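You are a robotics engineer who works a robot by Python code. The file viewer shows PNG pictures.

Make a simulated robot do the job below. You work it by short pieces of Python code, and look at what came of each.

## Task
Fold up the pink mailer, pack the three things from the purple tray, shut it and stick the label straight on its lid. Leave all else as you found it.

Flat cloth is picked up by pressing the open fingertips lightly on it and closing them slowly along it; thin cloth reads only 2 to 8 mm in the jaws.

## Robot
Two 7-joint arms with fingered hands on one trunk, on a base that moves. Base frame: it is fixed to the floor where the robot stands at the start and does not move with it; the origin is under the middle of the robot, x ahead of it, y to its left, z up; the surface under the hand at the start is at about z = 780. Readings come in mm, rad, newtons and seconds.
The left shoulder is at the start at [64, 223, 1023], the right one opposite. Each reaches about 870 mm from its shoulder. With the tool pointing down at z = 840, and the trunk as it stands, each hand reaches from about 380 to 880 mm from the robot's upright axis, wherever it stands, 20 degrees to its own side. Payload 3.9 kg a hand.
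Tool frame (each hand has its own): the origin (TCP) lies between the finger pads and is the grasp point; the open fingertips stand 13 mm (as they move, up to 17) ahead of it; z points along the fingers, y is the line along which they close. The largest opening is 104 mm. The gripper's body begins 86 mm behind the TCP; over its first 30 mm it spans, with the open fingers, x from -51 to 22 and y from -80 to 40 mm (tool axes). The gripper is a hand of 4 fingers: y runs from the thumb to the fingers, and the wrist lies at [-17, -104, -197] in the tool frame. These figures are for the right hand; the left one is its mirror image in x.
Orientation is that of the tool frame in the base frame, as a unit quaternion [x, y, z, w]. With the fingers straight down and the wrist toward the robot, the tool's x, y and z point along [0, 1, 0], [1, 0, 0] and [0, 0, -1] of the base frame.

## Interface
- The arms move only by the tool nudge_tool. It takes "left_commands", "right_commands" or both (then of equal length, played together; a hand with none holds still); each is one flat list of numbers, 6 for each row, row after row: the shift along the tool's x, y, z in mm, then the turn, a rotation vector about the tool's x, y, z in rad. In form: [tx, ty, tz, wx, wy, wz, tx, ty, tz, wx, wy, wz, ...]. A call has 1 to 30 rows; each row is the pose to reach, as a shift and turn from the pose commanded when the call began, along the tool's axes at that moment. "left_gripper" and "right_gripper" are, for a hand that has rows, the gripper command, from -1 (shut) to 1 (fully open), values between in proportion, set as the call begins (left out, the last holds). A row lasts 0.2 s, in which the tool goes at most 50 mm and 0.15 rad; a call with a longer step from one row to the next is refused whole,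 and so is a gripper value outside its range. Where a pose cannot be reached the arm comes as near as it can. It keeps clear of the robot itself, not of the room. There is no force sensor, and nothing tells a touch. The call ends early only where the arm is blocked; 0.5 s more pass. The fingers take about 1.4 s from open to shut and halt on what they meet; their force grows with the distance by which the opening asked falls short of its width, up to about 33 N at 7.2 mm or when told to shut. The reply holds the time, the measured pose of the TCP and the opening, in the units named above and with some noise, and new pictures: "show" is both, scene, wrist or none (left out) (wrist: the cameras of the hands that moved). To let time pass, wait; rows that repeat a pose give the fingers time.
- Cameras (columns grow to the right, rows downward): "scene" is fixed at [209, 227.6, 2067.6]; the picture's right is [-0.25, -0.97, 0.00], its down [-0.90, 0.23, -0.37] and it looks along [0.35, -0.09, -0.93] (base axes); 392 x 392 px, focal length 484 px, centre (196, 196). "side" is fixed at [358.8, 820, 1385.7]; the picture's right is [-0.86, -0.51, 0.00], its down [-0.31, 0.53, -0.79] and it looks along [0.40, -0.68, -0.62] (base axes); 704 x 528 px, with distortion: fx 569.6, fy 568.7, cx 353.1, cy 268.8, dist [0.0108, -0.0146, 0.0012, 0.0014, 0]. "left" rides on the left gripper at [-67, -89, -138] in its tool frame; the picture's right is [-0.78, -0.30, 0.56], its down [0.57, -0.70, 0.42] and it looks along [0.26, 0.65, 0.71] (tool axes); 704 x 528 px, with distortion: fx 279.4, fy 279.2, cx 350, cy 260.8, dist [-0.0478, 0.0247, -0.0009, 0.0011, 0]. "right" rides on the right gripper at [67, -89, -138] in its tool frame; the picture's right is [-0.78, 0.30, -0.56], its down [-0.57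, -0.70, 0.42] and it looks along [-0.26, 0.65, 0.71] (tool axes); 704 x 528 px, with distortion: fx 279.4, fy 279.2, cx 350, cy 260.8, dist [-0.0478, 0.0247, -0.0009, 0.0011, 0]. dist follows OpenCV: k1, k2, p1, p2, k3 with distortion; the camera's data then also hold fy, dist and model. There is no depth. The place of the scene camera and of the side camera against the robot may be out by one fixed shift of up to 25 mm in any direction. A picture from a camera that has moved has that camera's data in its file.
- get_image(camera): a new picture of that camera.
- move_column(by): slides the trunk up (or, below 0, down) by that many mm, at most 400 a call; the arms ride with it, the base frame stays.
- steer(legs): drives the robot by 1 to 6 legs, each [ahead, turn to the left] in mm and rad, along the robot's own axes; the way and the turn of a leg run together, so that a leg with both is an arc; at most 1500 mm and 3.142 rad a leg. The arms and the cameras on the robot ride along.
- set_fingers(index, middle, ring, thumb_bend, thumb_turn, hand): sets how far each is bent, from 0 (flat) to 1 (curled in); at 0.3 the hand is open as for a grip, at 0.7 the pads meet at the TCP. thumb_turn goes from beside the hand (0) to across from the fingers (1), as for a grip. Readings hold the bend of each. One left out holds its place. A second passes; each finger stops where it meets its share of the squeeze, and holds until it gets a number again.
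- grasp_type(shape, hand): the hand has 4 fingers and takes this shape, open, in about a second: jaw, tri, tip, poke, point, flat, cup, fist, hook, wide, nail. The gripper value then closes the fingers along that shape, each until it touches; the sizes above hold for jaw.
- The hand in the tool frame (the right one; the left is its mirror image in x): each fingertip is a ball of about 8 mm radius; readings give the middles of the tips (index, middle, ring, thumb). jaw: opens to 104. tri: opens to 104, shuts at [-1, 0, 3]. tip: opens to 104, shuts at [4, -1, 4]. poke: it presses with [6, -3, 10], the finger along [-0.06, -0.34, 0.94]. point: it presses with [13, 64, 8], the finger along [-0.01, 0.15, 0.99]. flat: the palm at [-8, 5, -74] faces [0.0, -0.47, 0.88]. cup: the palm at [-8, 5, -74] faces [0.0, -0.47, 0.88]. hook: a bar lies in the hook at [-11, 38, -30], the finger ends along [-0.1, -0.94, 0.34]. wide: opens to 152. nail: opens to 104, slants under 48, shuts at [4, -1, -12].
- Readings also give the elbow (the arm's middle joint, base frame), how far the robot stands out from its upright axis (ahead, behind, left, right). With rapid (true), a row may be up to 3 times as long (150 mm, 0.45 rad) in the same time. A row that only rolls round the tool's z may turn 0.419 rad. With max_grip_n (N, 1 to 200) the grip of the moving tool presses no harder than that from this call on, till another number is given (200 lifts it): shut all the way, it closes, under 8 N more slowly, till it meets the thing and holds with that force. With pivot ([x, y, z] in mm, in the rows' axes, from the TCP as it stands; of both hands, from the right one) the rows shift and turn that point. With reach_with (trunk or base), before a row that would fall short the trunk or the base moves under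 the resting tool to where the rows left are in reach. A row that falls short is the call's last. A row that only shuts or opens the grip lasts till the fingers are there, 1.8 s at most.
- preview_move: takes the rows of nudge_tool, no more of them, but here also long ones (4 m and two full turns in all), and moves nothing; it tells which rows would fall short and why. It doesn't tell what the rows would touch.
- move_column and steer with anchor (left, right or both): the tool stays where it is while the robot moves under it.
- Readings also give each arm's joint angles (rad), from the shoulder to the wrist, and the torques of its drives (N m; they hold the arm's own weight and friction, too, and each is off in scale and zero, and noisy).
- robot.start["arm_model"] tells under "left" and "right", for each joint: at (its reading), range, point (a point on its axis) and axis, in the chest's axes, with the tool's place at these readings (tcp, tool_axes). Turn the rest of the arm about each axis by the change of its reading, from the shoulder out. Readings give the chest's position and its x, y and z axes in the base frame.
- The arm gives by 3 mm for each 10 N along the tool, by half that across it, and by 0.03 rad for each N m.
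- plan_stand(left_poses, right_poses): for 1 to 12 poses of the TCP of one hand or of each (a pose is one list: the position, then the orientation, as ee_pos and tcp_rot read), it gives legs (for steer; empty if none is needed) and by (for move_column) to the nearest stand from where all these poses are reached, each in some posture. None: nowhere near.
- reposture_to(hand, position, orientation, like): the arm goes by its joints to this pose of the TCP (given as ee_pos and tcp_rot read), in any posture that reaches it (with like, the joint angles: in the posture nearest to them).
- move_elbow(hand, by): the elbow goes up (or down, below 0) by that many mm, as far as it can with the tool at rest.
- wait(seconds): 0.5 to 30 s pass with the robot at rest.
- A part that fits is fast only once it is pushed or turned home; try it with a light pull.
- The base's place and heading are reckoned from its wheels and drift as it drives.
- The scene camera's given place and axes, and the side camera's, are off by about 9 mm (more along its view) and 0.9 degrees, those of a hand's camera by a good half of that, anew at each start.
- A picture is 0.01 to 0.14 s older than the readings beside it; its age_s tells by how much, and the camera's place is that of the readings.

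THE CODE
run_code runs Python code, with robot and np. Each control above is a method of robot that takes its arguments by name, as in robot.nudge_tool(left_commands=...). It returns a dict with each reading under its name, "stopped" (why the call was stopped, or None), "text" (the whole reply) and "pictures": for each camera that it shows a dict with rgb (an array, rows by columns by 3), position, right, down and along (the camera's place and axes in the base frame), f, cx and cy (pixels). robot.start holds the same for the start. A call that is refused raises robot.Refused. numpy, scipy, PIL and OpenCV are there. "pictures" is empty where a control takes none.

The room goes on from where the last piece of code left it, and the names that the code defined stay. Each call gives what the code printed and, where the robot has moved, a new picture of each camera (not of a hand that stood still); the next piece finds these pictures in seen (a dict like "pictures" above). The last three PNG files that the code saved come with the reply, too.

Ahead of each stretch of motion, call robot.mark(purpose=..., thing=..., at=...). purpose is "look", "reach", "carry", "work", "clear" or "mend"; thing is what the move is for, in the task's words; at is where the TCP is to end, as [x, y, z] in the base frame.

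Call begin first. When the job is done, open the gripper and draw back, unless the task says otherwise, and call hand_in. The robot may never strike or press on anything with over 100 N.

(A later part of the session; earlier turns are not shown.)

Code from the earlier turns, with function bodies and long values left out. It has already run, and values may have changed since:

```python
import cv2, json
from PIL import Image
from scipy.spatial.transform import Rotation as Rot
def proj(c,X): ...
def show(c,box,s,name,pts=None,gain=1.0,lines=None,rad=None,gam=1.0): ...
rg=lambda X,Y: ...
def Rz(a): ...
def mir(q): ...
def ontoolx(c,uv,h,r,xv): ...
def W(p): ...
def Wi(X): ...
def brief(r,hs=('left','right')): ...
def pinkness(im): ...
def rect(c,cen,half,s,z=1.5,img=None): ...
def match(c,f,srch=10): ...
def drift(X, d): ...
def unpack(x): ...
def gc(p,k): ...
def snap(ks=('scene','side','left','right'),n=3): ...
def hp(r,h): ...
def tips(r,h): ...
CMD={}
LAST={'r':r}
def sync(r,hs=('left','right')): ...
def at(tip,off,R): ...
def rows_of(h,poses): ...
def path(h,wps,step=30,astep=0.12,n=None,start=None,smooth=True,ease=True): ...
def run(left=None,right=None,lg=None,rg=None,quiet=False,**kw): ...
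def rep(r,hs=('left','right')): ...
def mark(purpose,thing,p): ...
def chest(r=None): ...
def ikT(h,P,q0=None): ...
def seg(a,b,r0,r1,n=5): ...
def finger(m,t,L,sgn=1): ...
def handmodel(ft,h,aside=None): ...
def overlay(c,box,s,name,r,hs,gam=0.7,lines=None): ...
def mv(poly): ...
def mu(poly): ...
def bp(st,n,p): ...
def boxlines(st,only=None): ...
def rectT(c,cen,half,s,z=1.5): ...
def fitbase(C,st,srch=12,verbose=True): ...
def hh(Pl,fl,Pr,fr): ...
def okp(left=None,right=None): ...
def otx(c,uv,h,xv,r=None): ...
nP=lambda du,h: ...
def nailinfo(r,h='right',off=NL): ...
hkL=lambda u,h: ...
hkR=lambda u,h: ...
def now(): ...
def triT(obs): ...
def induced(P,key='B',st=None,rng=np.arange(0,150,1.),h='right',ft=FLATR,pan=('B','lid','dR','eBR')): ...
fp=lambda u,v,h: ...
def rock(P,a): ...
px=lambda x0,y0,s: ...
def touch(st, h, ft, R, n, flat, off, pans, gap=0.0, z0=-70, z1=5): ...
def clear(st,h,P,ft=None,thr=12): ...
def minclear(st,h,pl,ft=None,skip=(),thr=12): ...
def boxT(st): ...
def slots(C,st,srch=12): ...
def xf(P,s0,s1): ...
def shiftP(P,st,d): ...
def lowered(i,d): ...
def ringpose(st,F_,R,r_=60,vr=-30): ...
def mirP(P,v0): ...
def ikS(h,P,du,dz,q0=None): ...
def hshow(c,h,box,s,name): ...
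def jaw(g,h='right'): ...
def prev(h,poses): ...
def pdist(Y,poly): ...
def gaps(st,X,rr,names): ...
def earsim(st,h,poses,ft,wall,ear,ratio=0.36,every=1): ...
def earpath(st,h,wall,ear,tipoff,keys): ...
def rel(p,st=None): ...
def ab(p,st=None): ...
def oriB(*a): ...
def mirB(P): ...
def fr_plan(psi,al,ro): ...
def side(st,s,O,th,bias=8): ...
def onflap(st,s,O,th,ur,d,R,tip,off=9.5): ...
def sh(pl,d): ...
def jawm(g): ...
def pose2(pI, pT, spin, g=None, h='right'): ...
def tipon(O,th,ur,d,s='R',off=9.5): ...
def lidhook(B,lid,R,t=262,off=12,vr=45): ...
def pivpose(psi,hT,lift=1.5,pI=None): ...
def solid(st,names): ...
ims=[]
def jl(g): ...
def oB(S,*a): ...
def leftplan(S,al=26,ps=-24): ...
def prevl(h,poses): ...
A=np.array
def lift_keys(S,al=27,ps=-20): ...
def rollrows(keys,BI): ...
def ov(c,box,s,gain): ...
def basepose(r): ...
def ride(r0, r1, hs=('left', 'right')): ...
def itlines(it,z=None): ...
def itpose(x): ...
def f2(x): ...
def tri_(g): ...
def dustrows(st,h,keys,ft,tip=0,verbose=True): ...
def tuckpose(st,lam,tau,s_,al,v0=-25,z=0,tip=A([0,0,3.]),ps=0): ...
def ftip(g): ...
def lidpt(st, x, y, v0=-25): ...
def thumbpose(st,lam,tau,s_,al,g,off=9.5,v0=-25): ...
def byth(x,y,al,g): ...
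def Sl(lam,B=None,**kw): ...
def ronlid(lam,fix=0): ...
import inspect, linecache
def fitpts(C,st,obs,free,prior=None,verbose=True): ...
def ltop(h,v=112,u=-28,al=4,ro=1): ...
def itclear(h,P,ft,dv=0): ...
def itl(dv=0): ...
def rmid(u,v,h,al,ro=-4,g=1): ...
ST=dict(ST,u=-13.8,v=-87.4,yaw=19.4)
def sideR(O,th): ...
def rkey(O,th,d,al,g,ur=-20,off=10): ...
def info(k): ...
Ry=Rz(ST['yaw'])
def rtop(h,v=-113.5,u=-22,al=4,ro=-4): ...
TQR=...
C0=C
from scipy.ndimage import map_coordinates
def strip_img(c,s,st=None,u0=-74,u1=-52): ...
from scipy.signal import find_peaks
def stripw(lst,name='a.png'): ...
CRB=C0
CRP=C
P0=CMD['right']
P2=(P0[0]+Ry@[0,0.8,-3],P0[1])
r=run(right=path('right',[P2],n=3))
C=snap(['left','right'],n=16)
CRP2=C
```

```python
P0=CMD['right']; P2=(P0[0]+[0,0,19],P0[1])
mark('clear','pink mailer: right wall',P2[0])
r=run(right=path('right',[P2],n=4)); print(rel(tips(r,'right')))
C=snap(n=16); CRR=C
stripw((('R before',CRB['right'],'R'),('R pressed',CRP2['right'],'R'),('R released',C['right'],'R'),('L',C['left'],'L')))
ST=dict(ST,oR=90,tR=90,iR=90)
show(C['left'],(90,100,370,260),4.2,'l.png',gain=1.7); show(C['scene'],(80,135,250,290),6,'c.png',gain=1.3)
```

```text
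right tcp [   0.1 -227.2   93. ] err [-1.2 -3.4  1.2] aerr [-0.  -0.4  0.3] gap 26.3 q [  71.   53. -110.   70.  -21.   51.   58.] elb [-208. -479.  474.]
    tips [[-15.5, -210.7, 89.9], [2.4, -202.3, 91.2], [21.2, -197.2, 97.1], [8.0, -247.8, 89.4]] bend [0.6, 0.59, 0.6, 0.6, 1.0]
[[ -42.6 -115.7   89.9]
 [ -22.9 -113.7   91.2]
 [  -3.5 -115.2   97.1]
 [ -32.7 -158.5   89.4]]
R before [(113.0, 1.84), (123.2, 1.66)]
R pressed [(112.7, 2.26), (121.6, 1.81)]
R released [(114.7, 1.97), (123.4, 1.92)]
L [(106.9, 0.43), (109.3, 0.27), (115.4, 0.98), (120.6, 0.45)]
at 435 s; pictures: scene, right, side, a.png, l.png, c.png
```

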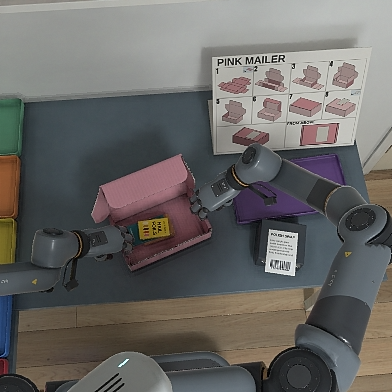

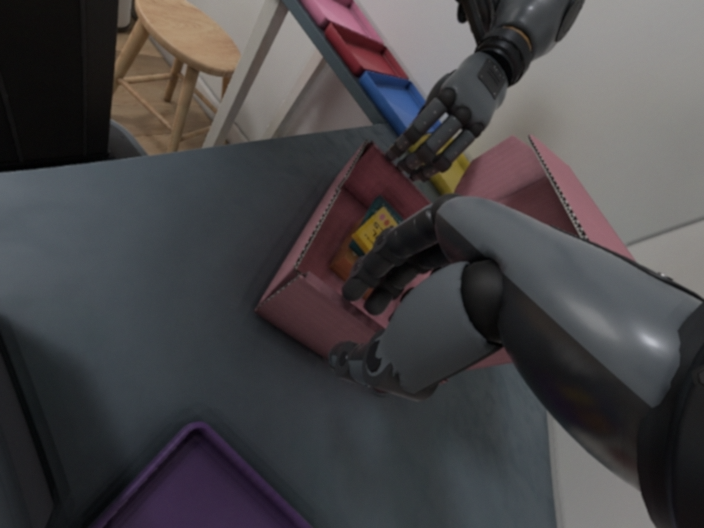

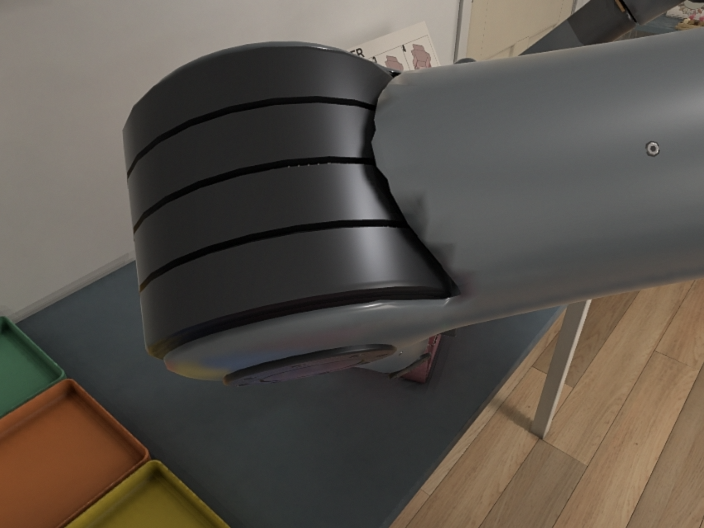

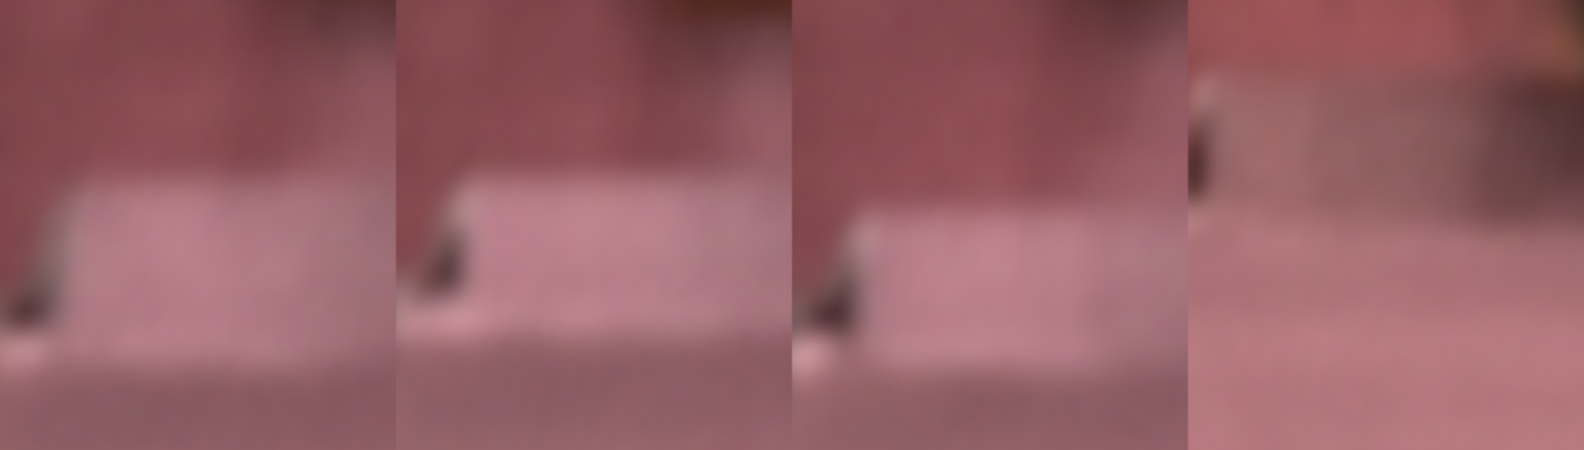

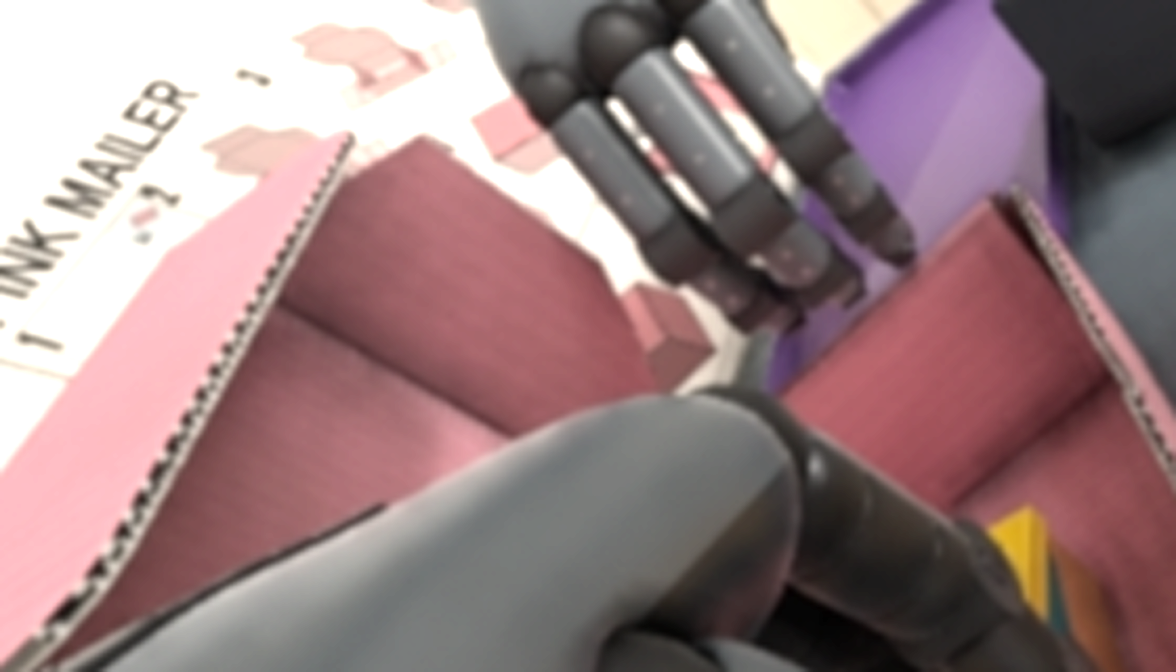

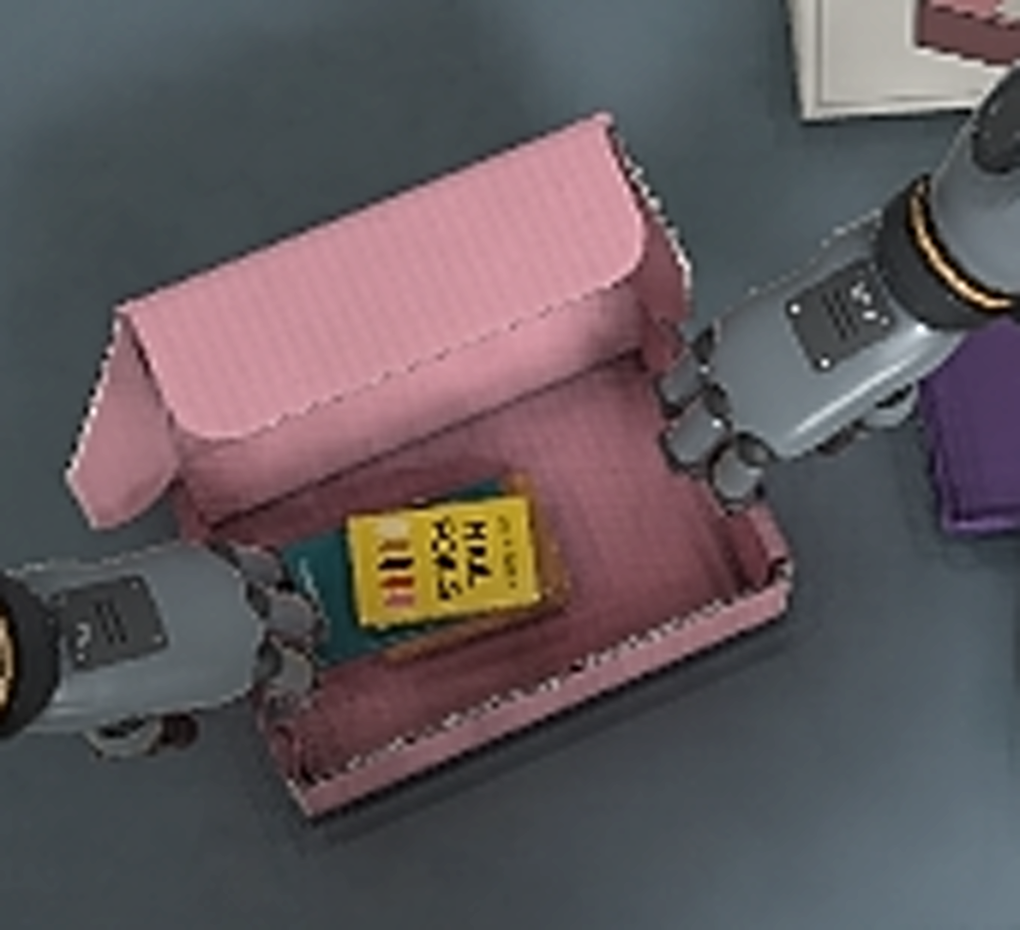

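```python
L_=px(90,100,4.2); S_=px(80,135,6); R0=px(0,0,1)
obs=[('left','tuck',(356,-92),L_(352,135)),('left','dR',(263,-171.5),L_(422,137)),('left','dR',(210,-171.5),L_(600,265)),('left','iR',(-72,-199,-1.5),L_(992,200)),('left','F',(-147,-115),L_(1015,187)),
('scene','lid',(292,107),S_(118,308)),('scene','lid',(292,-107),S_(608,115)),('scene','tuck',(359,84),S_(218,440)),('scene','tuck',(359,-84),S_(622,280)),('scene','dL',(263,171.5),S_(68,475)),('scene','dR',(263,-171.5),S_(690,268)),('scene','F',(-74,115),S_(310,820)),('scene','F',(-74,-115),S_(787,610)),
('right','oR',(-76,-118,-1.5),R0(255,310)),('right','F',(-147,-115),R0(296,267)),('right','F',(-147,115),R0(368,141)),('right','dL',(263,171.5),R0(515,137)),('right','tuck',(356,92),R0(529,138))]
S1=fitpts(C,ST,obs,['u','v','yaw','lid','tuck','dR','dL','F','B'],prior={'F':3,'B':1.5})
show(C['scene'],(160,140,215,200),16,'c.png',gain=1.5,lines=boxlines(S1,['dR']))
show(C['right'],(240,120,704,400),2.8,'r.png',gain=1.7,lines=boxlines(S1))
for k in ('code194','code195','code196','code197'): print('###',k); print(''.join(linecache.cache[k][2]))
```

```text
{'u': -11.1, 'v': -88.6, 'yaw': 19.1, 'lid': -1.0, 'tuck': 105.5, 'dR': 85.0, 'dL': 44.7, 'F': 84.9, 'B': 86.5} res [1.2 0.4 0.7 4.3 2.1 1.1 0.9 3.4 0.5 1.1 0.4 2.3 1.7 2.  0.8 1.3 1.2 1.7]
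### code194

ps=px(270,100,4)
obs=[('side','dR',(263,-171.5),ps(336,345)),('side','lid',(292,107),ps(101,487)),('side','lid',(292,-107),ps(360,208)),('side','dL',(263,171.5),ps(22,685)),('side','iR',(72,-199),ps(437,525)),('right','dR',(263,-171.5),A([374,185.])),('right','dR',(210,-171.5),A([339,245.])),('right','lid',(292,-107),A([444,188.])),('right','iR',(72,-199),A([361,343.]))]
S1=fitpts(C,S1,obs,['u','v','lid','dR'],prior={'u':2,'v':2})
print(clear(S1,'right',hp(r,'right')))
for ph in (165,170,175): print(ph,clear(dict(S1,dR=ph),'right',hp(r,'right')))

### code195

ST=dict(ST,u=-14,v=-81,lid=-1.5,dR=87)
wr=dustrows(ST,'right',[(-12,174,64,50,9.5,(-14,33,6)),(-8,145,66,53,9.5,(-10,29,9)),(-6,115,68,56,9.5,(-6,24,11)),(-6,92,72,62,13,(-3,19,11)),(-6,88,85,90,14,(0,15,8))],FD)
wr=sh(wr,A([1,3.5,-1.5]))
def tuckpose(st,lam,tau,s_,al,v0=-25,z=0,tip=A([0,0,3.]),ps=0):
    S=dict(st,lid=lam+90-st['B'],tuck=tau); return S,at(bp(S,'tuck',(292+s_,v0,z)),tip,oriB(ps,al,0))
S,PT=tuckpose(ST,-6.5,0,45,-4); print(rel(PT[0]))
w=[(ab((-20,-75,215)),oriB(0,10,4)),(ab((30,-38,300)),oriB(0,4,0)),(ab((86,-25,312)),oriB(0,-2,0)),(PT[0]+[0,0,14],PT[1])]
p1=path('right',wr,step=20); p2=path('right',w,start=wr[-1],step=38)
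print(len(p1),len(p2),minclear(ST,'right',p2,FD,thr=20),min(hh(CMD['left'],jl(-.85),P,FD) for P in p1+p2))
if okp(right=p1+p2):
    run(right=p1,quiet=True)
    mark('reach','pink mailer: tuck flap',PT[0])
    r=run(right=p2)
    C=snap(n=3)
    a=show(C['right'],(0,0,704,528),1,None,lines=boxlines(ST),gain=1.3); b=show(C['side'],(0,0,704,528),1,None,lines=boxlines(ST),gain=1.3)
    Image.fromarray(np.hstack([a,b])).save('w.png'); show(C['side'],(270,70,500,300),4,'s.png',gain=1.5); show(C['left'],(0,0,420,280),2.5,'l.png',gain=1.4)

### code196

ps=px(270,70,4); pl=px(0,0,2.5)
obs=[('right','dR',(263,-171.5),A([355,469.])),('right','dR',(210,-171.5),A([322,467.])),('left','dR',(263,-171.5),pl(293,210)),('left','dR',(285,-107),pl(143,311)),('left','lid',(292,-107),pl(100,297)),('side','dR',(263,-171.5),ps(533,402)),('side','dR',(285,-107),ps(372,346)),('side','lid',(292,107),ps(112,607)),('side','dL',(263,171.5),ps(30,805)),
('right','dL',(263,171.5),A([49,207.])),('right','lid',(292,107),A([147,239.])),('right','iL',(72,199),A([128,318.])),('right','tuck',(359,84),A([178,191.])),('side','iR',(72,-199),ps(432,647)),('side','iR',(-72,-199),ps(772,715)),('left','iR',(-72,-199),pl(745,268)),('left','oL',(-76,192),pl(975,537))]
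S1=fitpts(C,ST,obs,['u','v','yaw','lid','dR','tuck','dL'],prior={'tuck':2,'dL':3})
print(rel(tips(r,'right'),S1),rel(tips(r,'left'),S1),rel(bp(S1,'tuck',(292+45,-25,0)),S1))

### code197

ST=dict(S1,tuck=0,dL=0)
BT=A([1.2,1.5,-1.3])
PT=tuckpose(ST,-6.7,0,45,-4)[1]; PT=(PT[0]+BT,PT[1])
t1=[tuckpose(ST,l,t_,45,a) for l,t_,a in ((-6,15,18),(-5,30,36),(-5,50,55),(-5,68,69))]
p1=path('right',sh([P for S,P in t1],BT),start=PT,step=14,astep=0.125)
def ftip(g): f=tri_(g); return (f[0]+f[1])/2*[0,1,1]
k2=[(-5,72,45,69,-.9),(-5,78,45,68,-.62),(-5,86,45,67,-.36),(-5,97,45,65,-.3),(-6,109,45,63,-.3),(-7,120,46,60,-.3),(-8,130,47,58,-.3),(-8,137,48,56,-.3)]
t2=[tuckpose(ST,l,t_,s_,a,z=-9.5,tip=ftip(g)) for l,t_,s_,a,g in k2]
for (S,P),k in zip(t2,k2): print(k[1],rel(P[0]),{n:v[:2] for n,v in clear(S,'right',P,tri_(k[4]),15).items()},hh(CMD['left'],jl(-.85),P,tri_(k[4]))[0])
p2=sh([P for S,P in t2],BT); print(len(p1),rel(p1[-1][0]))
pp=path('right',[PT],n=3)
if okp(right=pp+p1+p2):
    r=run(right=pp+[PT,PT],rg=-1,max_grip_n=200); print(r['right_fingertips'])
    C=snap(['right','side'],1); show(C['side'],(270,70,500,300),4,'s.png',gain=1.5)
at 435 s; pictures: c.png, r.png
```

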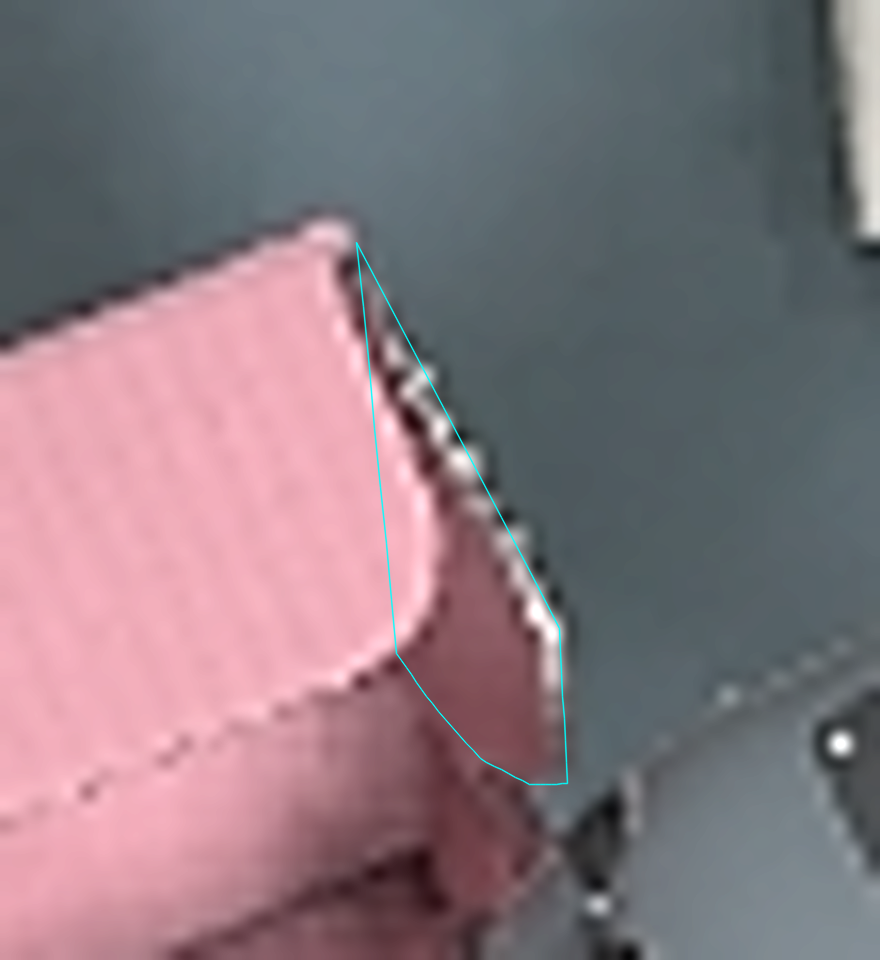

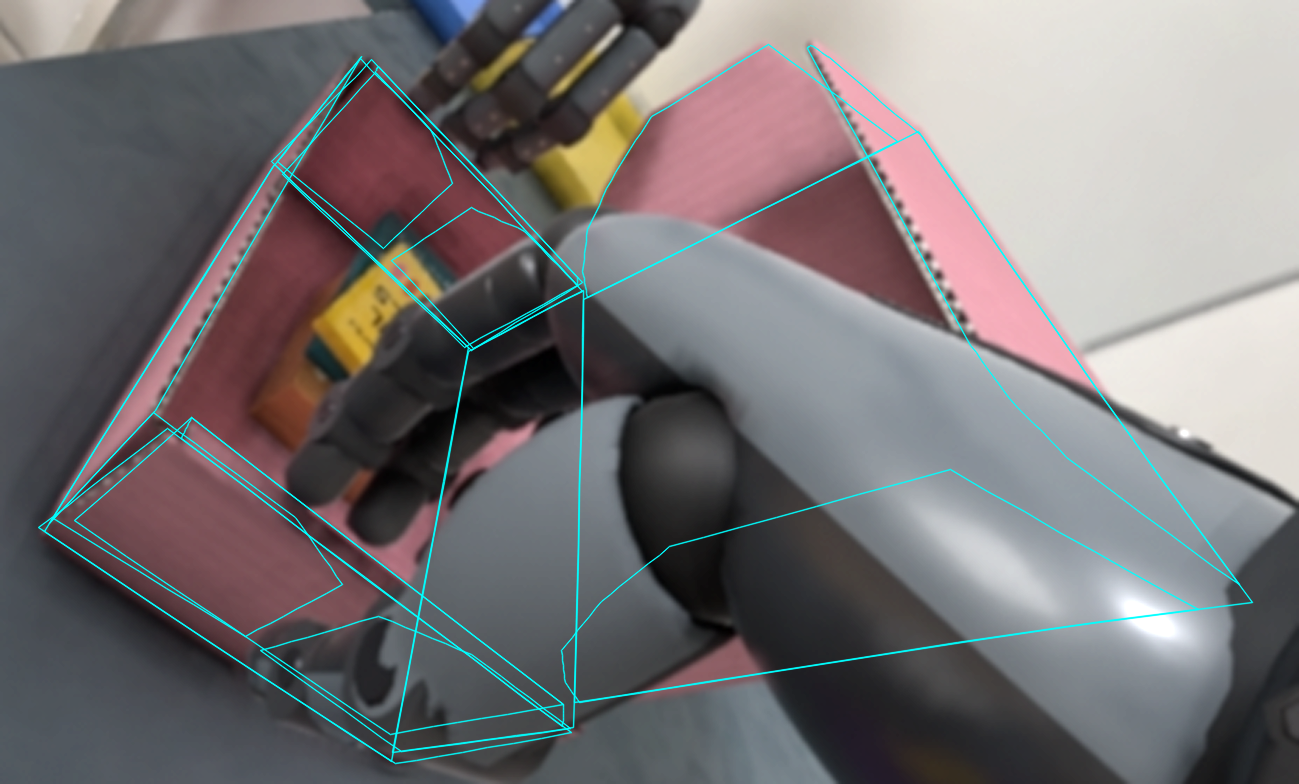

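```python
ST=dict(S1,u=-12.3,v=-88.2,yaw=19.25,dR=85.5,dL=45.5)
def Sl(lam,**kw):
    B=float(np.interp(lam,[-5,15],[86.5,89.5])); return dict(ST,B=B,lid=lam+90-B,**kw)
def lrot(a): return Rot.from_rotvec(Rz(ST['yaw'])@[0,-1,0]*np.radians(a)).as_matrix()
def rhold(lam,g,o,v0=-80,kap=0.6,d=12,lam0=-4.5):
    S=Sl(lam); n=lrot(kap*(lam-lam0)-6)@A([0,0,1.])
    return at(bp(S,'lid',(292,v0))+d*n,jawm(g)[1],lrot(kap*(lam-lam0))@oriB(*o))
def thinfo(lam,P,g):
    S=Sl(lam); R_,t_=boxT(S)['lid']; p=R_.T@(P[0]+P[1]@jawm(g)[3]-t_)
    s=p[2]; w=-p[1]-107; ph=90-np.degrees(np.arctan2(w,s))+np.degrees(np.arcsin(10/np.hypot(w,s)))
    return round(p[0]),round(s),round(ph,1)
q0=A(LAST['r']['right_joint angles'])
for o,g,v0 in (((55,35,0),0,-79),((60,38,0),0,-76),((65,35,0),0,-72),((60,30,5),0,-72),((50,35,5),0.1,-80),((65,30,0),0.3,-57)):
    print(o,g,v0)
    for lam in (-4.5,20,45):
        P=rhold(lam,g,o,v0); q,e,ea,J,mg=ikT('right',P,q0); th=thinfo(lam,P,g)
        print('   ',lam,th,{k:v[:2] for k,v in clear(Sl(lam,dR=th[2]),'right',P,jawm(g),10).items()},np.degrees(q).round(),round(mg),round(e))
```

```text
(55, 35, 0) 0 -79
    -4.5 (263, 38, np.float64(86.1)) {'lid': (4.0, 'm11'), 'tuck': (2.6, 'm11'), 'dR': (0.5, 't10')} [ 55.  57. -82.  78.   0.  38.  65.] 65 0
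    20 (270, 43, np.float64(86.5)) {'lid': (3.8, 'm11'), 'tuck': (2.7, 'm11'), 'dR': (0.5, 't10')} [ 38.  65. -72.  95.  10.  35.  35.] 49 0
    45 (278, 46, np.float64(86.7)) {'lid': (3.5, 'm11'), 'tuck': (2.8, 'm11'), 'dR': (4.0, 't10')} [ 22.  64. -66.  96.  14.  43.   9.] 48 0
(60, 38, 0) 0 -76
    -4.5 (261, 34, np.float64(87.7)) {'lid': (4.0, 'm11'), 'tuck': (2.6, 'm11'), 'dR': (0.5, 't10')} [ 55.  53. -82.  71.   0.  47.  63.] 65 0
    20 (267, 38, np.float64(88.0)) {'lid': (3.8, 'm11'), 'tuck': (2.7, 'm11'), 'dR': (0.5, 't10')} [ 41.  63. -75.  88.   8.  43.  37.] 56 0
    45 (274, 42, np.float64(88.2)) {'lid': (3.5, 'm11'), 'tuck': (2.8, 'm11'), 'dR': (1.1, 't10')} [ 27.  62. -70.  90.  11.  50.  12.] 54 0
(65, 35, 0) 0 -72
    -4.5 (264, 31, np.float64(85.8)) {'lid': (4.0, 'm11'), 'tuck': (2.6, 'm11'), 'dR': (0.5, 't10')} [ 59.  51. -84.  65.  -4.  53.  66.] 62 0
    20 (270, 35, np.float64(86.3)) {'lid': (3.8, 'm11'), 'tuck': (2.7, 'm11'), 'dR': (0.5, 't10')} [ 46.  62. -78.  86.   2.  45.  42.] 58 0
    45 (276, 39, np.float64(86.6)) {'lid': (3.5, 'm11'), 'tuck': (2.8, 'm11'), 'dR': (1.4, 't10')} [ 31.  64. -72.  91.   7.  48.  16.] 53 0
(60, 30, 5) 0 -72
    -4.5 (270, 39, np.float64(89.4)) {'lid': (4.0, 'm11'), 'tuck': (2.6, 'm11'), 'dR': (0.5, 't10')} [ 61.  54. -86.  71.  -7.  46.  76.] 61 0
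    20 (277, 42, np.float64(89.5)) {'lid': (3.8, 'm11'), 'tuck': (2.7, 'm11'), 'dR': (2.2, 't10')} [ 47.  66. -79.  92.   2.  37.  49.] 52 0
    45 (284, 45, np.float64(89.5)) {'lid': (3.5, 'm11'), 'tuck': (2.8, 'm11'), 'dR': (8.0, 't10')} [ 29.  67. -71.  98.   9.  40.  20.] 46 0
(50, 35, 5) 0.1 -80
    -4.5 (261, 47, np.float64(88.9)) {'lid': (4.0, 'm11'), 'tuck': (2.6, 'm11'), 'dR': (0.5, 't10')} [ 54.  59. -81.  82.   3.  33.  68.] 62 0
    20 (269, 52, np.float64(89.0)) {'lid': (3.8, 'm11'), 'tuck': (2.7, 'm11'), 'dR': (0.7, 't10')} [ 35.  66. -70.  98.  14.  31.  36.] 46 0
    45 (279, 55, np.float64(89.1)) {'lid': (3.5, 'm11'), 'tuck': (2.8, 'm11'), 'dR': (6.6, 't10')} [ 20.  63. -65.  98.  18.  42.  11.] 46 0
(65, 30, 0) 0.3 -57
    -4.5 (261, 38, np.float64(86.5)) {'lid': (4.0, 'm11'), 'tuck': (2.6, 'm11'), 'dR': (0.5, 't10')} [ 61.  52. -85.  68.  -9.  49.  71.] 62 0
    20 (268, 42, np.float64(86.9)) {'lid': (3.8, 'm11'), 'tuck': (2.7, 'm11'), 'dR': (0.5, 't10')} [ 48.  64. -79.  90.  -2.  39.  46.] 54 0
    45 (276, 46, np.float64(87.1)) {'lid': (3.5, 'm11'), 'tuck': (2.8, 'm11'), 'dR': (2.5, 't10')} [ 30.  66. -71.  96.   5.  40.  17.] 48 0
at 435 s; pictures: none, as the robot has not moved
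```

```python
OH=(60,42,0); GH=0.1; V0=-71.5; KP=0.8
for lam in (-4.5,10,25,45):
    P=rhold(lam,GH,OH,V0,KP); q,e,ea,J,mg=ikT('right',P,q0); th=thinfo(lam,P,GH)
    print('   ',lam,th,{k:v[:2] for k,v in clear(Sl(lam,dR=th[2]),'right',P,jawm(GH),25).items()},np.degrees(q).round(),round(mg),round(e))
PH=rhold(-4.5,GH,OH,V0,KP); FH=jawm(GH)
def rm(u,v,h,*o): return at(ab((u,v,h)),FH[1],oriB(*o))
w=[rm(-30,-108,160,84,13,-4),rm(-18,-98,240,72,28,-3),rm(48,-88,254,63,39,-1),(PH[0]+Rz(ST['yaw'])@[0,-9,10],PH[1])]
BR=A([1.2,3,-1])
pa=path('right',sh(w,BR),step=32,astep=0.12); print(len(pa))
for P in pa: print(rel(P[0]-BR+P[1]@FH[1]),{k:v[:2] for k,v in clear(Sl(-4.5),'right',(P[0]-BR,P[1]),FH,20).items()})
print(prevl('right',pa))
```

```text
-4.5 (254, 33, np.float64(94.0)) {'lid': (4.0, 'm11'), 'tuck': (2.6, 'm11'), 'dR': (0.5, 't10')} [ 53.  52. -80.  70.   4.  49.  59.] 66 0
    10 (255, 35, np.float64(93.8)) {'lid': (4.0, 'm11'), 'tuck': (2.6, 'm11'), 'dR': (0.5, 't10')} [ 44.  57. -75.  81.   8.  47.  40.] 63 0
    25 (257, 37, np.float64(93.6)) {'lid': (3.9, 'm11'), 'tuck': (2.6, 'm11'), 'dR': (0.5, 't10')} [ 35.  59. -72.  85.  11.  51.  22.] 59 0
    45 (260, 40, np.float64(93.4)) {'lid': (3.8, 'm11'), 'tuck': (2.7, 'm11'), 'dR': (0.5, 't10'), 'printer': (-0.4, 'cam'), 'label': (-1.2, 'cam')} [ 26.  55. -69.  81.  11.  62.   2.] 53 0
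10
[ -26.8 -103.1  114.5] {'dR': (18.5, 'r9')}
[ -29.7 -106.5  138.6] {'dR': (19.4, 'r11')}
[ -29.6 -108.2  165.3] {}
[ -26.2 -106.6  198.7] {}
[ -21.2 -101.6  229.7] {}
[-11.8 -95.6 243.8] {}
[ 21.3 -90.9 250.9] {}
[ 51.4 -87.4 254. ] {'dR': (19.3, 't10')}
[ 72.5 -83.6 248.7] {'tuck': (18.5, 't10'), 'dR': (9.0, 't10')}
[ 91.  -80.5 239.4] {'lid': (14.0, 'm11'), 'tuck': (12.5, 'm11'), 'dR': (4.4, 't10')}
ok
at 435 s; pictures: scene, side
```

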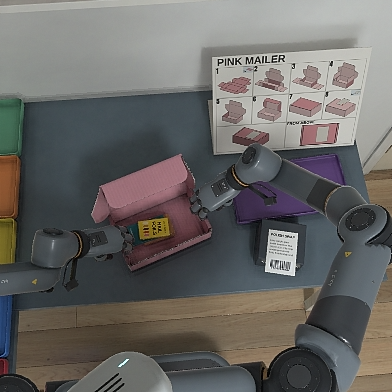

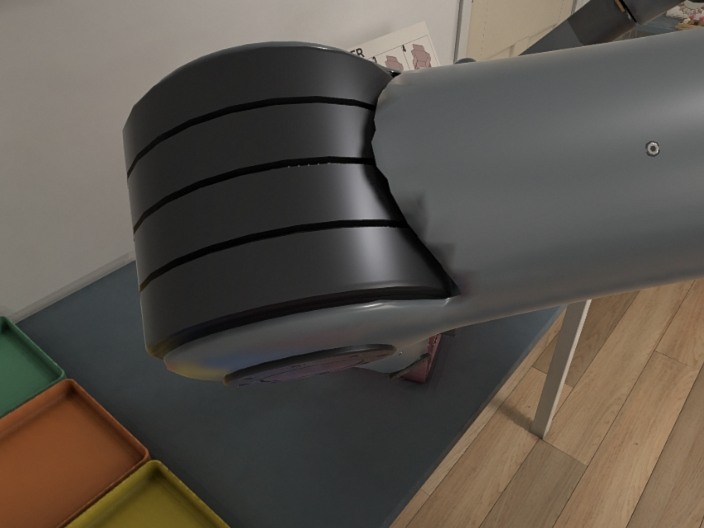

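```python
from scipy.optimize import brentq
for o,g,kp in (((55,30,-6),0.3,0.55),((50,30,-10),0.2,0.55),((45,30,-14),0.1,0.55),((40,28,-18),0.1,0.55),((50,34,-8),0.1,0.55),((45,28,-16),0.2,0.5)):
    v0=brentq(lambda v: thinfo(20,rhold(20,g,o,v,kp),g)[2]-94,-104,-30); print(o,g,kp,round(v0,1))
    for lam in (-4.5,20,44):
        P=rhold(lam,g,o,v0,kp); q,e,ea,J,mg=ikT('right',P,q0); th=thinfo(lam,P,g)
        print('   ',lam,th,'edge',round(285-.34*th[1]-th[0]),{k:v[:2] for k,v in clear(Sl(lam,dR=th[2]),'right',P,jawm(g),70).items() if k in('lid','tuck','dR','printer','label','ptray')},np.degrees(q).round(),round(mg),round(e))
```

```text
(55, 30, -6) 0.3 0.55 -56.9
    -4.5 (260, 44, np.float64(94.5)) edge 10 {'lid': (4.0, 'm11'), 'tuck': (2.6, 'm11'), 'dR': (0.5, 't10')} [ 57.  59. -83.  84.  -5.  29.  65.] 60 0
    20 (269, 50, np.float64(94.0)) edge -1 {'lid': (3.8, 'm11'), 'tuck': (2.7, 'm11'), 'dR': (0.5, 't10')} [ 37.  66. -70. 101.   5.  24.  34.] 43 0
    44 (278, 53, np.float64(93.7)) edge -11 {'lid': (3.5, 'm11'), 'tuck': (2.9, 'm11'), 'dR': (5.7, 't10'), 'printer': (67.7, 'cam'), 'label': (63.2, 'cam')} [ 17.  64. -60. 104.  11.  30.   7.] 40 0
(50, 30, -10) 0.2 0.55 -63.2
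    -4.5 (262, 44, np.float64(94.4)) edge 8 {'lid': (4.0, 'm11'), 'tuck': (1.5, 'i11'), 'dR': (0.5, 't10')} [ 54.  61. -81.  91.  -3.  20.  60.] 53 0
    20 (271, 49, np.float64(94.0)) edge -3 {'lid': (3.8, 'm11'), 'tuck': (2.7, 'm11'), 'dR': (0.8, 't10')} [ 28.  65. -62. 106.   7.  16.  27.] 38 0
    44 (280, 53, np.float64(93.7)) edge -13 {'lid': (3.5, 'm11'), 'tuck': (2.9, 'm11'), 'dR': (7.0, 't10'), 'printer': (67.6, 'cam'), 'label': (59.2, 'cam')} [  8.  60. -52. 106.  11.  26.   1.] 38 0
(45, 30, -14) 0.1 0.55 -69.4
    -4.5 (264, 44, np.float64(94.4)) edge 6 {'lid': (4.0, 'm11'), 'tuck': (-0.2, 'i11'), 'dR': (0.5, 't10')} [ 49.  62. -76.  97.  -3.  10.  55.] 47 0
    20 (273, 49, np.float64(94.0)) edge -5 {'lid': (3.8, 'm11'), 'tuck': (1.8, 'i11'), 'dR': (1.4, 't10')} [ 18.  61. -52. 109.   3.  10.  23.] 35 0
    44 (282, 51, np.float64(93.8)) edge -14 {'lid': (3.5, 'm11'), 'tuck': (2.9, 'm11'), 'dR': (8.3, 't10'), 'label': (59.7, 'cam')} [  0.  54. -44. 108.   8.  22.  -3.] 36 0
(40, 28, -18) 0.1 0.55 -71.3
    -4.5 (266, 48, np.float64(94.3)) edge 3 {'lid': (3.3, 'i11'), 'tuck': (-1.9, 'i11'), 'dR': (0.5, 't10')} [ 47.  63. -75. 101.  -7.  -1.  57.] 43 0
    20 (275, 52, np.float64(94.0)) edge -8 {'lid': (3.4, 'i11'), 'tuck': (-0.1, 'i11'), 'dR': (3.3, 't10')} [ 11.  55. -46. 111.  -8.   1.  27.] 33 0
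    44 (285, 54, np.float64(93.8)) edge -18 {'lid': (3.5, 'm11'), 'tuck': (1.3, 'i11'), 'dR': (11.6, 't10')} [ -8.  44. -37. 109.  -3.  17.  -3.] 35 0
(50, 34, -8) 0.1 0.55 -69.6
    -4.5 (260, 41, np.float64(94.5)) edge 11 {'lid': (4.0, 'm11'), 'tuck': (2.2, 'i11'), 'dR': (0.5, 't10')} [ 51.  60. -78.  89.   2.  24.  56.] 55 0
    20 (269, 46, np.float64(94.0)) edge 0 {'lid': (3.8, 'm11'), 'tuck': (2.7, 'm11'), 'dR': (0.5, 't10')} [ 29.  64. -63. 103.  11.  23.  25.] 41 0
    44 (278, 49, np.float64(93.7)) edge -10 {'lid': (3.5, 'm11'), 'tuck': (2.9, 'm11'), 'dR': (4.2, 't10'), 'printer': (54.9, 'cam'), 'label': (48.9, 'cam')} [ 13.  61. -56. 103.  15.  33.   1.] 41 0
(45, 28, -16) 0.2 0.5 -64.1
    -4.5 (264, 47, np.float64(94.4)) edge 5 {'lid': (4.0, 'm11'), 'tuck': (-0.9, 'i11'), 'dR': (0.5, 't10')} [ 51.  63. -78.  98.  -6.   7.  57.] 46 0
    20 (274, 52, np.float64(94.0)) edge -7 {'lid': (3.7, 'm11'), 'tuck': (1.3, 'i11'), 'dR': (2.7, 't10')} [ 19.  61. -53. 110.  -2.   6.  28.] 34 0
    44 (286, 55, np.float64(93.8)) edge -20 {'lid': (3.4, 'm11'), 'tuck': (2.9, 'm11'), 'dR': (11.9, 't10')} [ -2.  52. -42. 110.   2.  17.   1.] 34 0
at 435 s; pictures: none, as the robot has not moved
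```

```python
def rhold(lam,d=12,v0=None,g=None):
    g=GH if g is None else g; a=float(np.interp(lam,[-4.5,20,30,45],[0,17,20,18])); n=lrot(a-6)@A([0,0,1.])
    return at(bp(Sl(lam),'lid',(292,V0 if v0 is None else v0))+d*n,jawm(g)[1],lrot(a)@oriB(*OH))
for lam in (-4.5,10,20,30,38,45):
    P=rhold(lam); q,e,ea,J,mg=ikT('right',P,q0); th=thinfo(lam,P,GH)
    print('   ',lam,th,'edge',round(285-.34*th[1]-th[0]),{k:v[:2] for k,v in clear(Sl(lam,dR=th[2]),'right',P,FH,70).items() if k in('lid','tuck','dR','printer','label','ptray')},np.degrees(q).round(),round(mg))
mark('reach','pink mailer: top fold of the lid, and right dust flap',pa[-1][0])
r=run(right=pa,rg=GH); print(rel(tips(r,'right')),r['right_fingertips'])
C=snap(n=6)
a=show(C['left'],(40,60,300,300),3.4,None,lines=boxlines(Sl(-4.5),['tuck','dR','lid']),gain=1.5); b=show(C['right'],(130,130,560,528),2.05,None,lines=boxlines(Sl(-4.5)),gain=1.5)
Image.fromarray(np.hstack([a[:815],b[:815]])).save('w.png')
```

```text
-4.5 (254, 33, np.float64(94.0)) edge 20 {'lid': (4.0, 'm11'), 'tuck': (2.6, 'm11'), 'dR': (0.5, 't10')} [ 53.  52. -80.  70.   4.  49.  59.] 66
    10 (256, 36, np.float64(93.7)) edge 17 {'lid': (3.9, 'm11'), 'tuck': (2.6, 'm11'), 'dR': (0.5, 't10')} [ 45.  58. -76.  81.   8.  47.  42.] 63
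    20 (258, 38, np.float64(93.5)) edge 14 {'lid': (3.9, 'm11'), 'tuck': (2.7, 'm11'), 'dR': (0.5, 't10')} [ 39.  59. -73.  85.  10.  48.  31.] 59
    30 (263, 42, np.float64(93.2)) edge 8 {'lid': (3.7, 'm11'), 'tuck': (2.7, 'm11'), 'dR': (0.5, 't10')} [ 35.  61. -72.  88.  11.  49.  25.] 56
    38 (270, 46, np.float64(92.9)) edge -1 {'lid': (3.4, 'm11'), 'tuck': (2.9, 'm11'), 'dR': (0.5, 't10')} [ 33.  62. -73.  89.  11.  49.  24.] 55
    45 (277, 49, np.float64(92.8)) edge -9 {'lid': (3.3, 'm11'), 'tuck': (3.1, 'm11'), 'dR': (3.5, 't10'), 'printer': (63.2, 'cam'), 'label': (62.2, 'cam')} [ 31.  63. -73.  90.  11.  49.  23.] 54
right tcp [  83.4 -159.4  218.9] err [-1.6 -1.1  1.9] aerr [ 0.3 -0.2  0.4] gap 55.6 q [ 59.  54. -89.  72.  13.  50.  54.] elb [-229. -490.  436.]
    tips [[79.2, -128.2, 239.8], [99.5, -131.7, 241.2], [120.2, -138.9, 243.6], [79.0, -184.0, 191.0]] bend [0.48, 0.48, 0.48, 0.49, 1.0]
[[  73.2  -68.   239.8]
 [  91.2  -77.9  241.2]
 [ 108.4  -91.5  243.6]
 [  54.6 -120.5  191. ]] [[9.7, 36.2, 4.7], [-10.9, 37.3, 3.9], [-32.6, 36.4, -0.1], [0.0, -37.3, 3.8]]
at 437 s; pictures: scene, right, side, w.png
```

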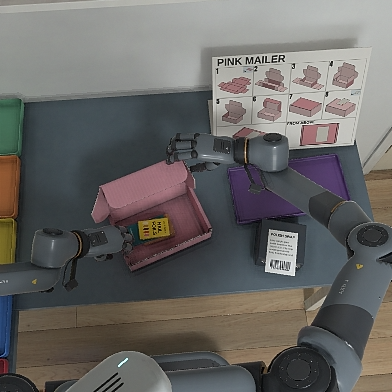

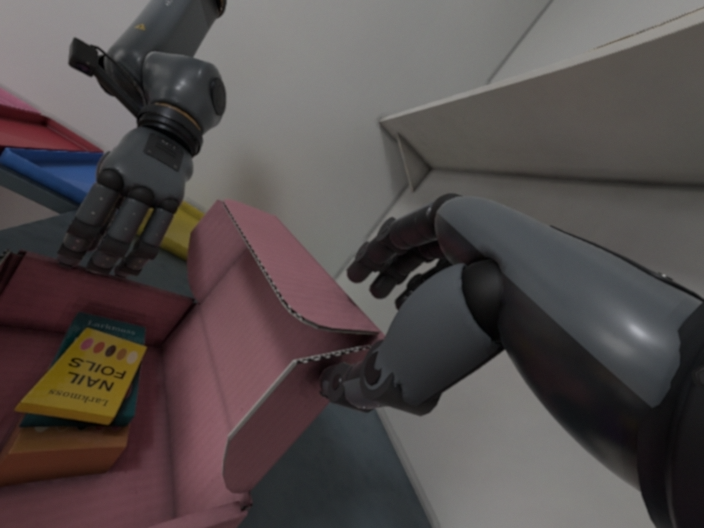

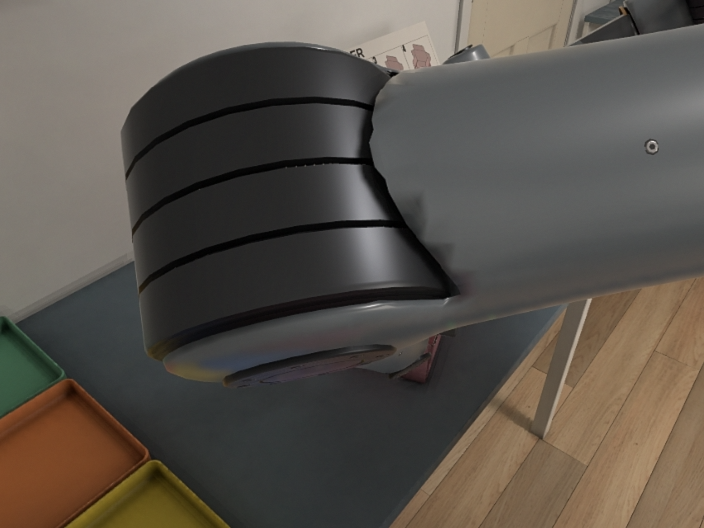

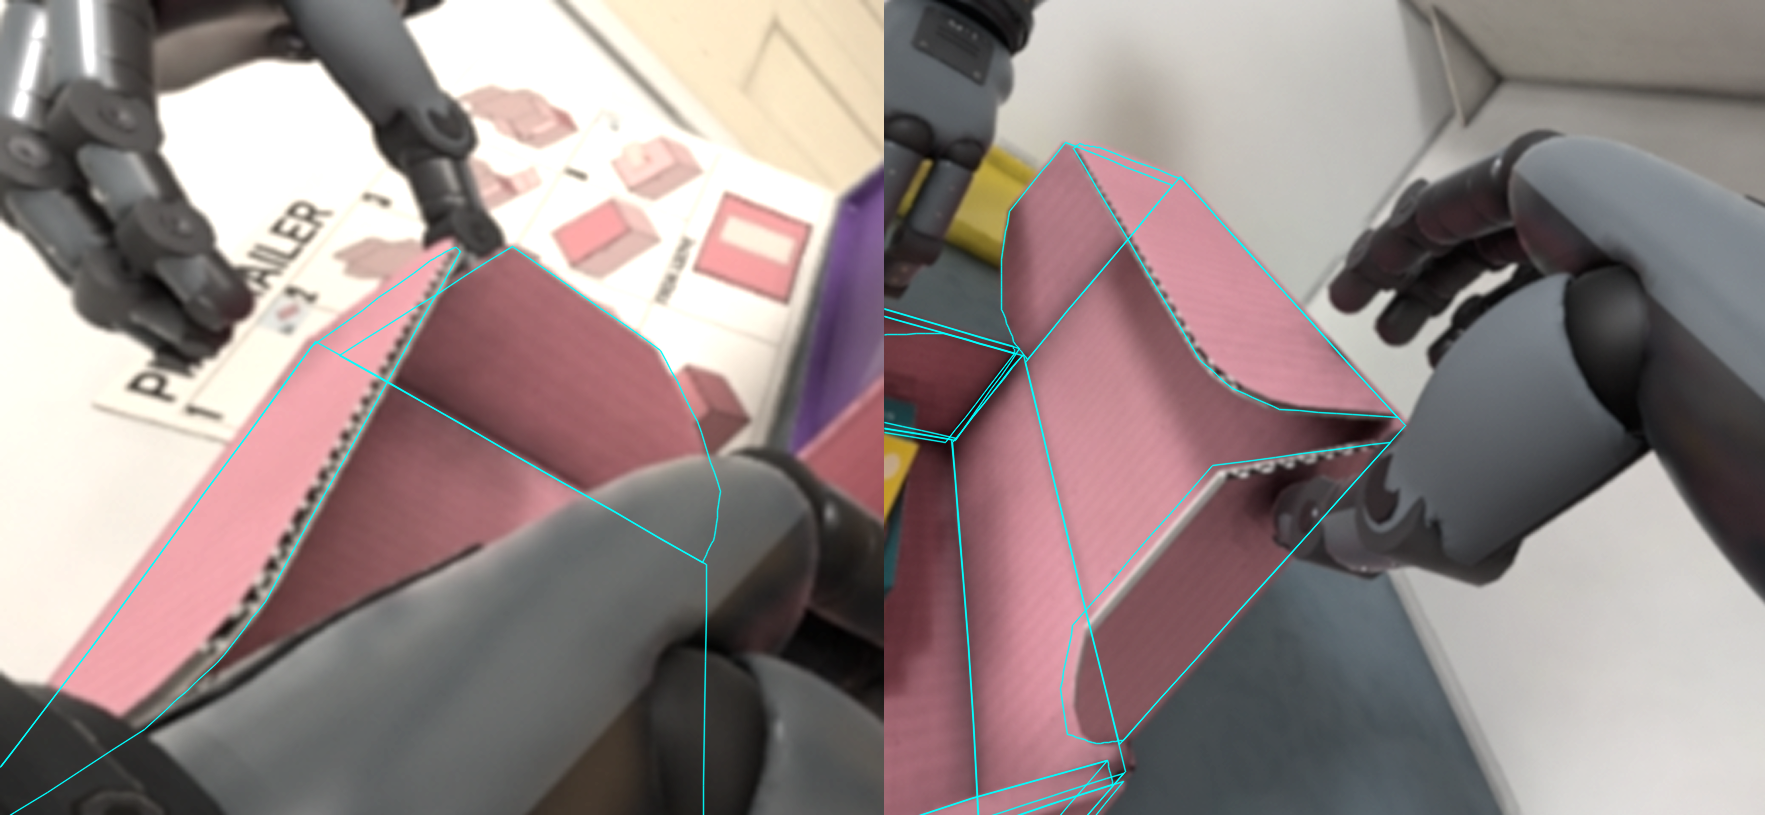

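```python
C=snap(n=10)
show(C['right'],(200,290,420,528),4.2,'r.png',gain=1.7)
R_=lambda X,Y:A([130+(X-884)/2.05,130+Y/2.05])
obs=[('right','dR',(263,-171.5),R_(1222,475)),('right','dR',(210,-171.5),R_(1087,632)),('right','lid',(292,107,-1.5),R_(1185,177)),('right','tuck',(342,-103),R_(1275,408)),('right','dR',(149,-107),R_(1125,742)),('right','dL',(263,171.5),R_(1066,143)),('right','iL',(72,199),R_(1020,352)),('right','base',(72.5,109.5,1.5),R_(952,440)),
('left','dR',(263,-171.5),px(40,60,3.4)(513,247)),('left','dR',(210,-171.5),px(40,60,3.4)(660,350)),('left','tuck',(356,-92),px(40,60,3.4)(455,243))]
S1=fitpts(C,Sl(-4.5),obs,['u','v','yaw','lid','tuck','dR','dL'],prior={'yaw':0.5,'u':3,'v':3})
print(rel(tips(r,'right'),S1),rel(bp(S1,'lid',(292,-72)),S1))
```

```text
{'u': -11.5, 'v': -87.2, 'yaw': 19.2, 'lid': -1.1, 'tuck': 105.2, 'dR': 82.6, 'dL': 47.2} res [0.5 3.5 1.  3.4 2.  0.2 1.8 3.3 0.5 0.4 2.2]
[[  72.1  -68.6  239.8]
 [  90.2  -78.5  241.2]
 [ 107.4  -92.1  243.6]
 [  53.6 -121.2  191. ]] [ 89.8 -72.  217.4]
at 437 s; pictures: r.png
```

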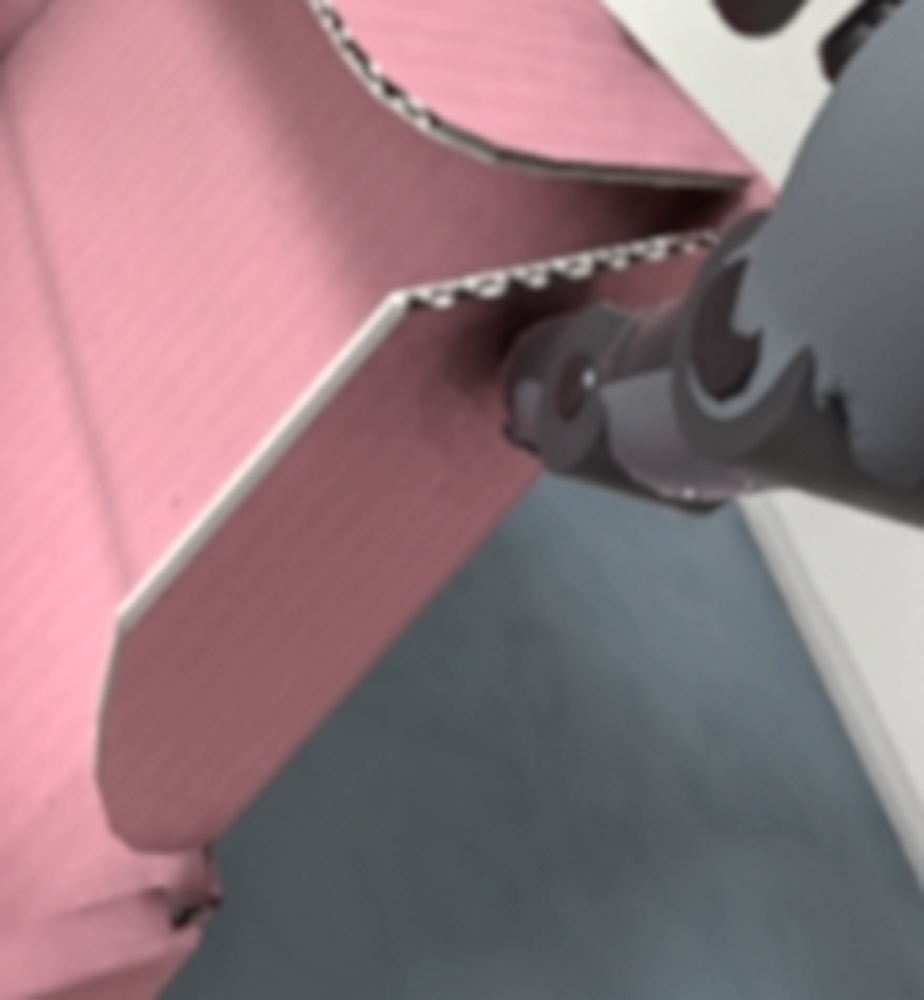

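```python
ST=dict(ST,u=-11.7,v=-87.5,yaw=19.2); Ry=Rz(ST['yaw']); TQR=A(r['right_joint torques'])
P0=CMD['right']; P1=(P0[0]+Ry@[0.8,6,-7],P0[1]); P2=(P0[0]+Ry@[1,6.8,-16],P0[1])
mark('work','pink mailer: hold the lid by its top fold',P2[0])
r=run(right=path('right',[P1,P2],n=5)); print(rel(tips(r,'right')),r['right_fingertips'],A(r['right_joint torques'])-TQR)
C=snap(n=5); S1=Sl(-4.5,dR=94)
a=show(C['left'],(40,60,300,300),3.4,None,lines=boxlines(S1,['tuck','dR','lid']),gain=1.5); b=show(C['right'],(180,240,440,528),2.83,None,lines=boxlines(S1,['tuck','dR','lid']),gain=1.6)
Image.fromarray(np.hstack([a[:815],b[:815]])).save('w.png')
```

```text
right tcp [  81.9 -154.1  203.5] err [-1.8 -2.5  2.5] aerr [ 0.4 -0.2  0.2] gap 57.7 q [ 58.  52. -89.  70.  13.  50.  52.] elb [-228. -484.  425.]
    tips [[77.7, -122.9, 224.4], [98.2, -125.4, 225.8], [118.8, -133.7, 228.2], [77.4, -178.7, 175.5]] bend [0.48, 0.47, 0.48, 0.48, 1.0]
[[  72.8  -62.9  224.4]
 [  91.3  -72.   225.8]
 [ 108.   -86.5  228.2]
 [  54.2 -115.4  175.5]] [[9.7, 36.2, 4.7], [-10.9, 38.0, 4.6], [-32.6, 36.4, -0.1], [0.0, -37.3, 3.8]] [-1.4 -1.2 -2.1  0.1 -0.4 -0.1  0. ]
at 439 s; pictures: scene, right, side, w.png
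```

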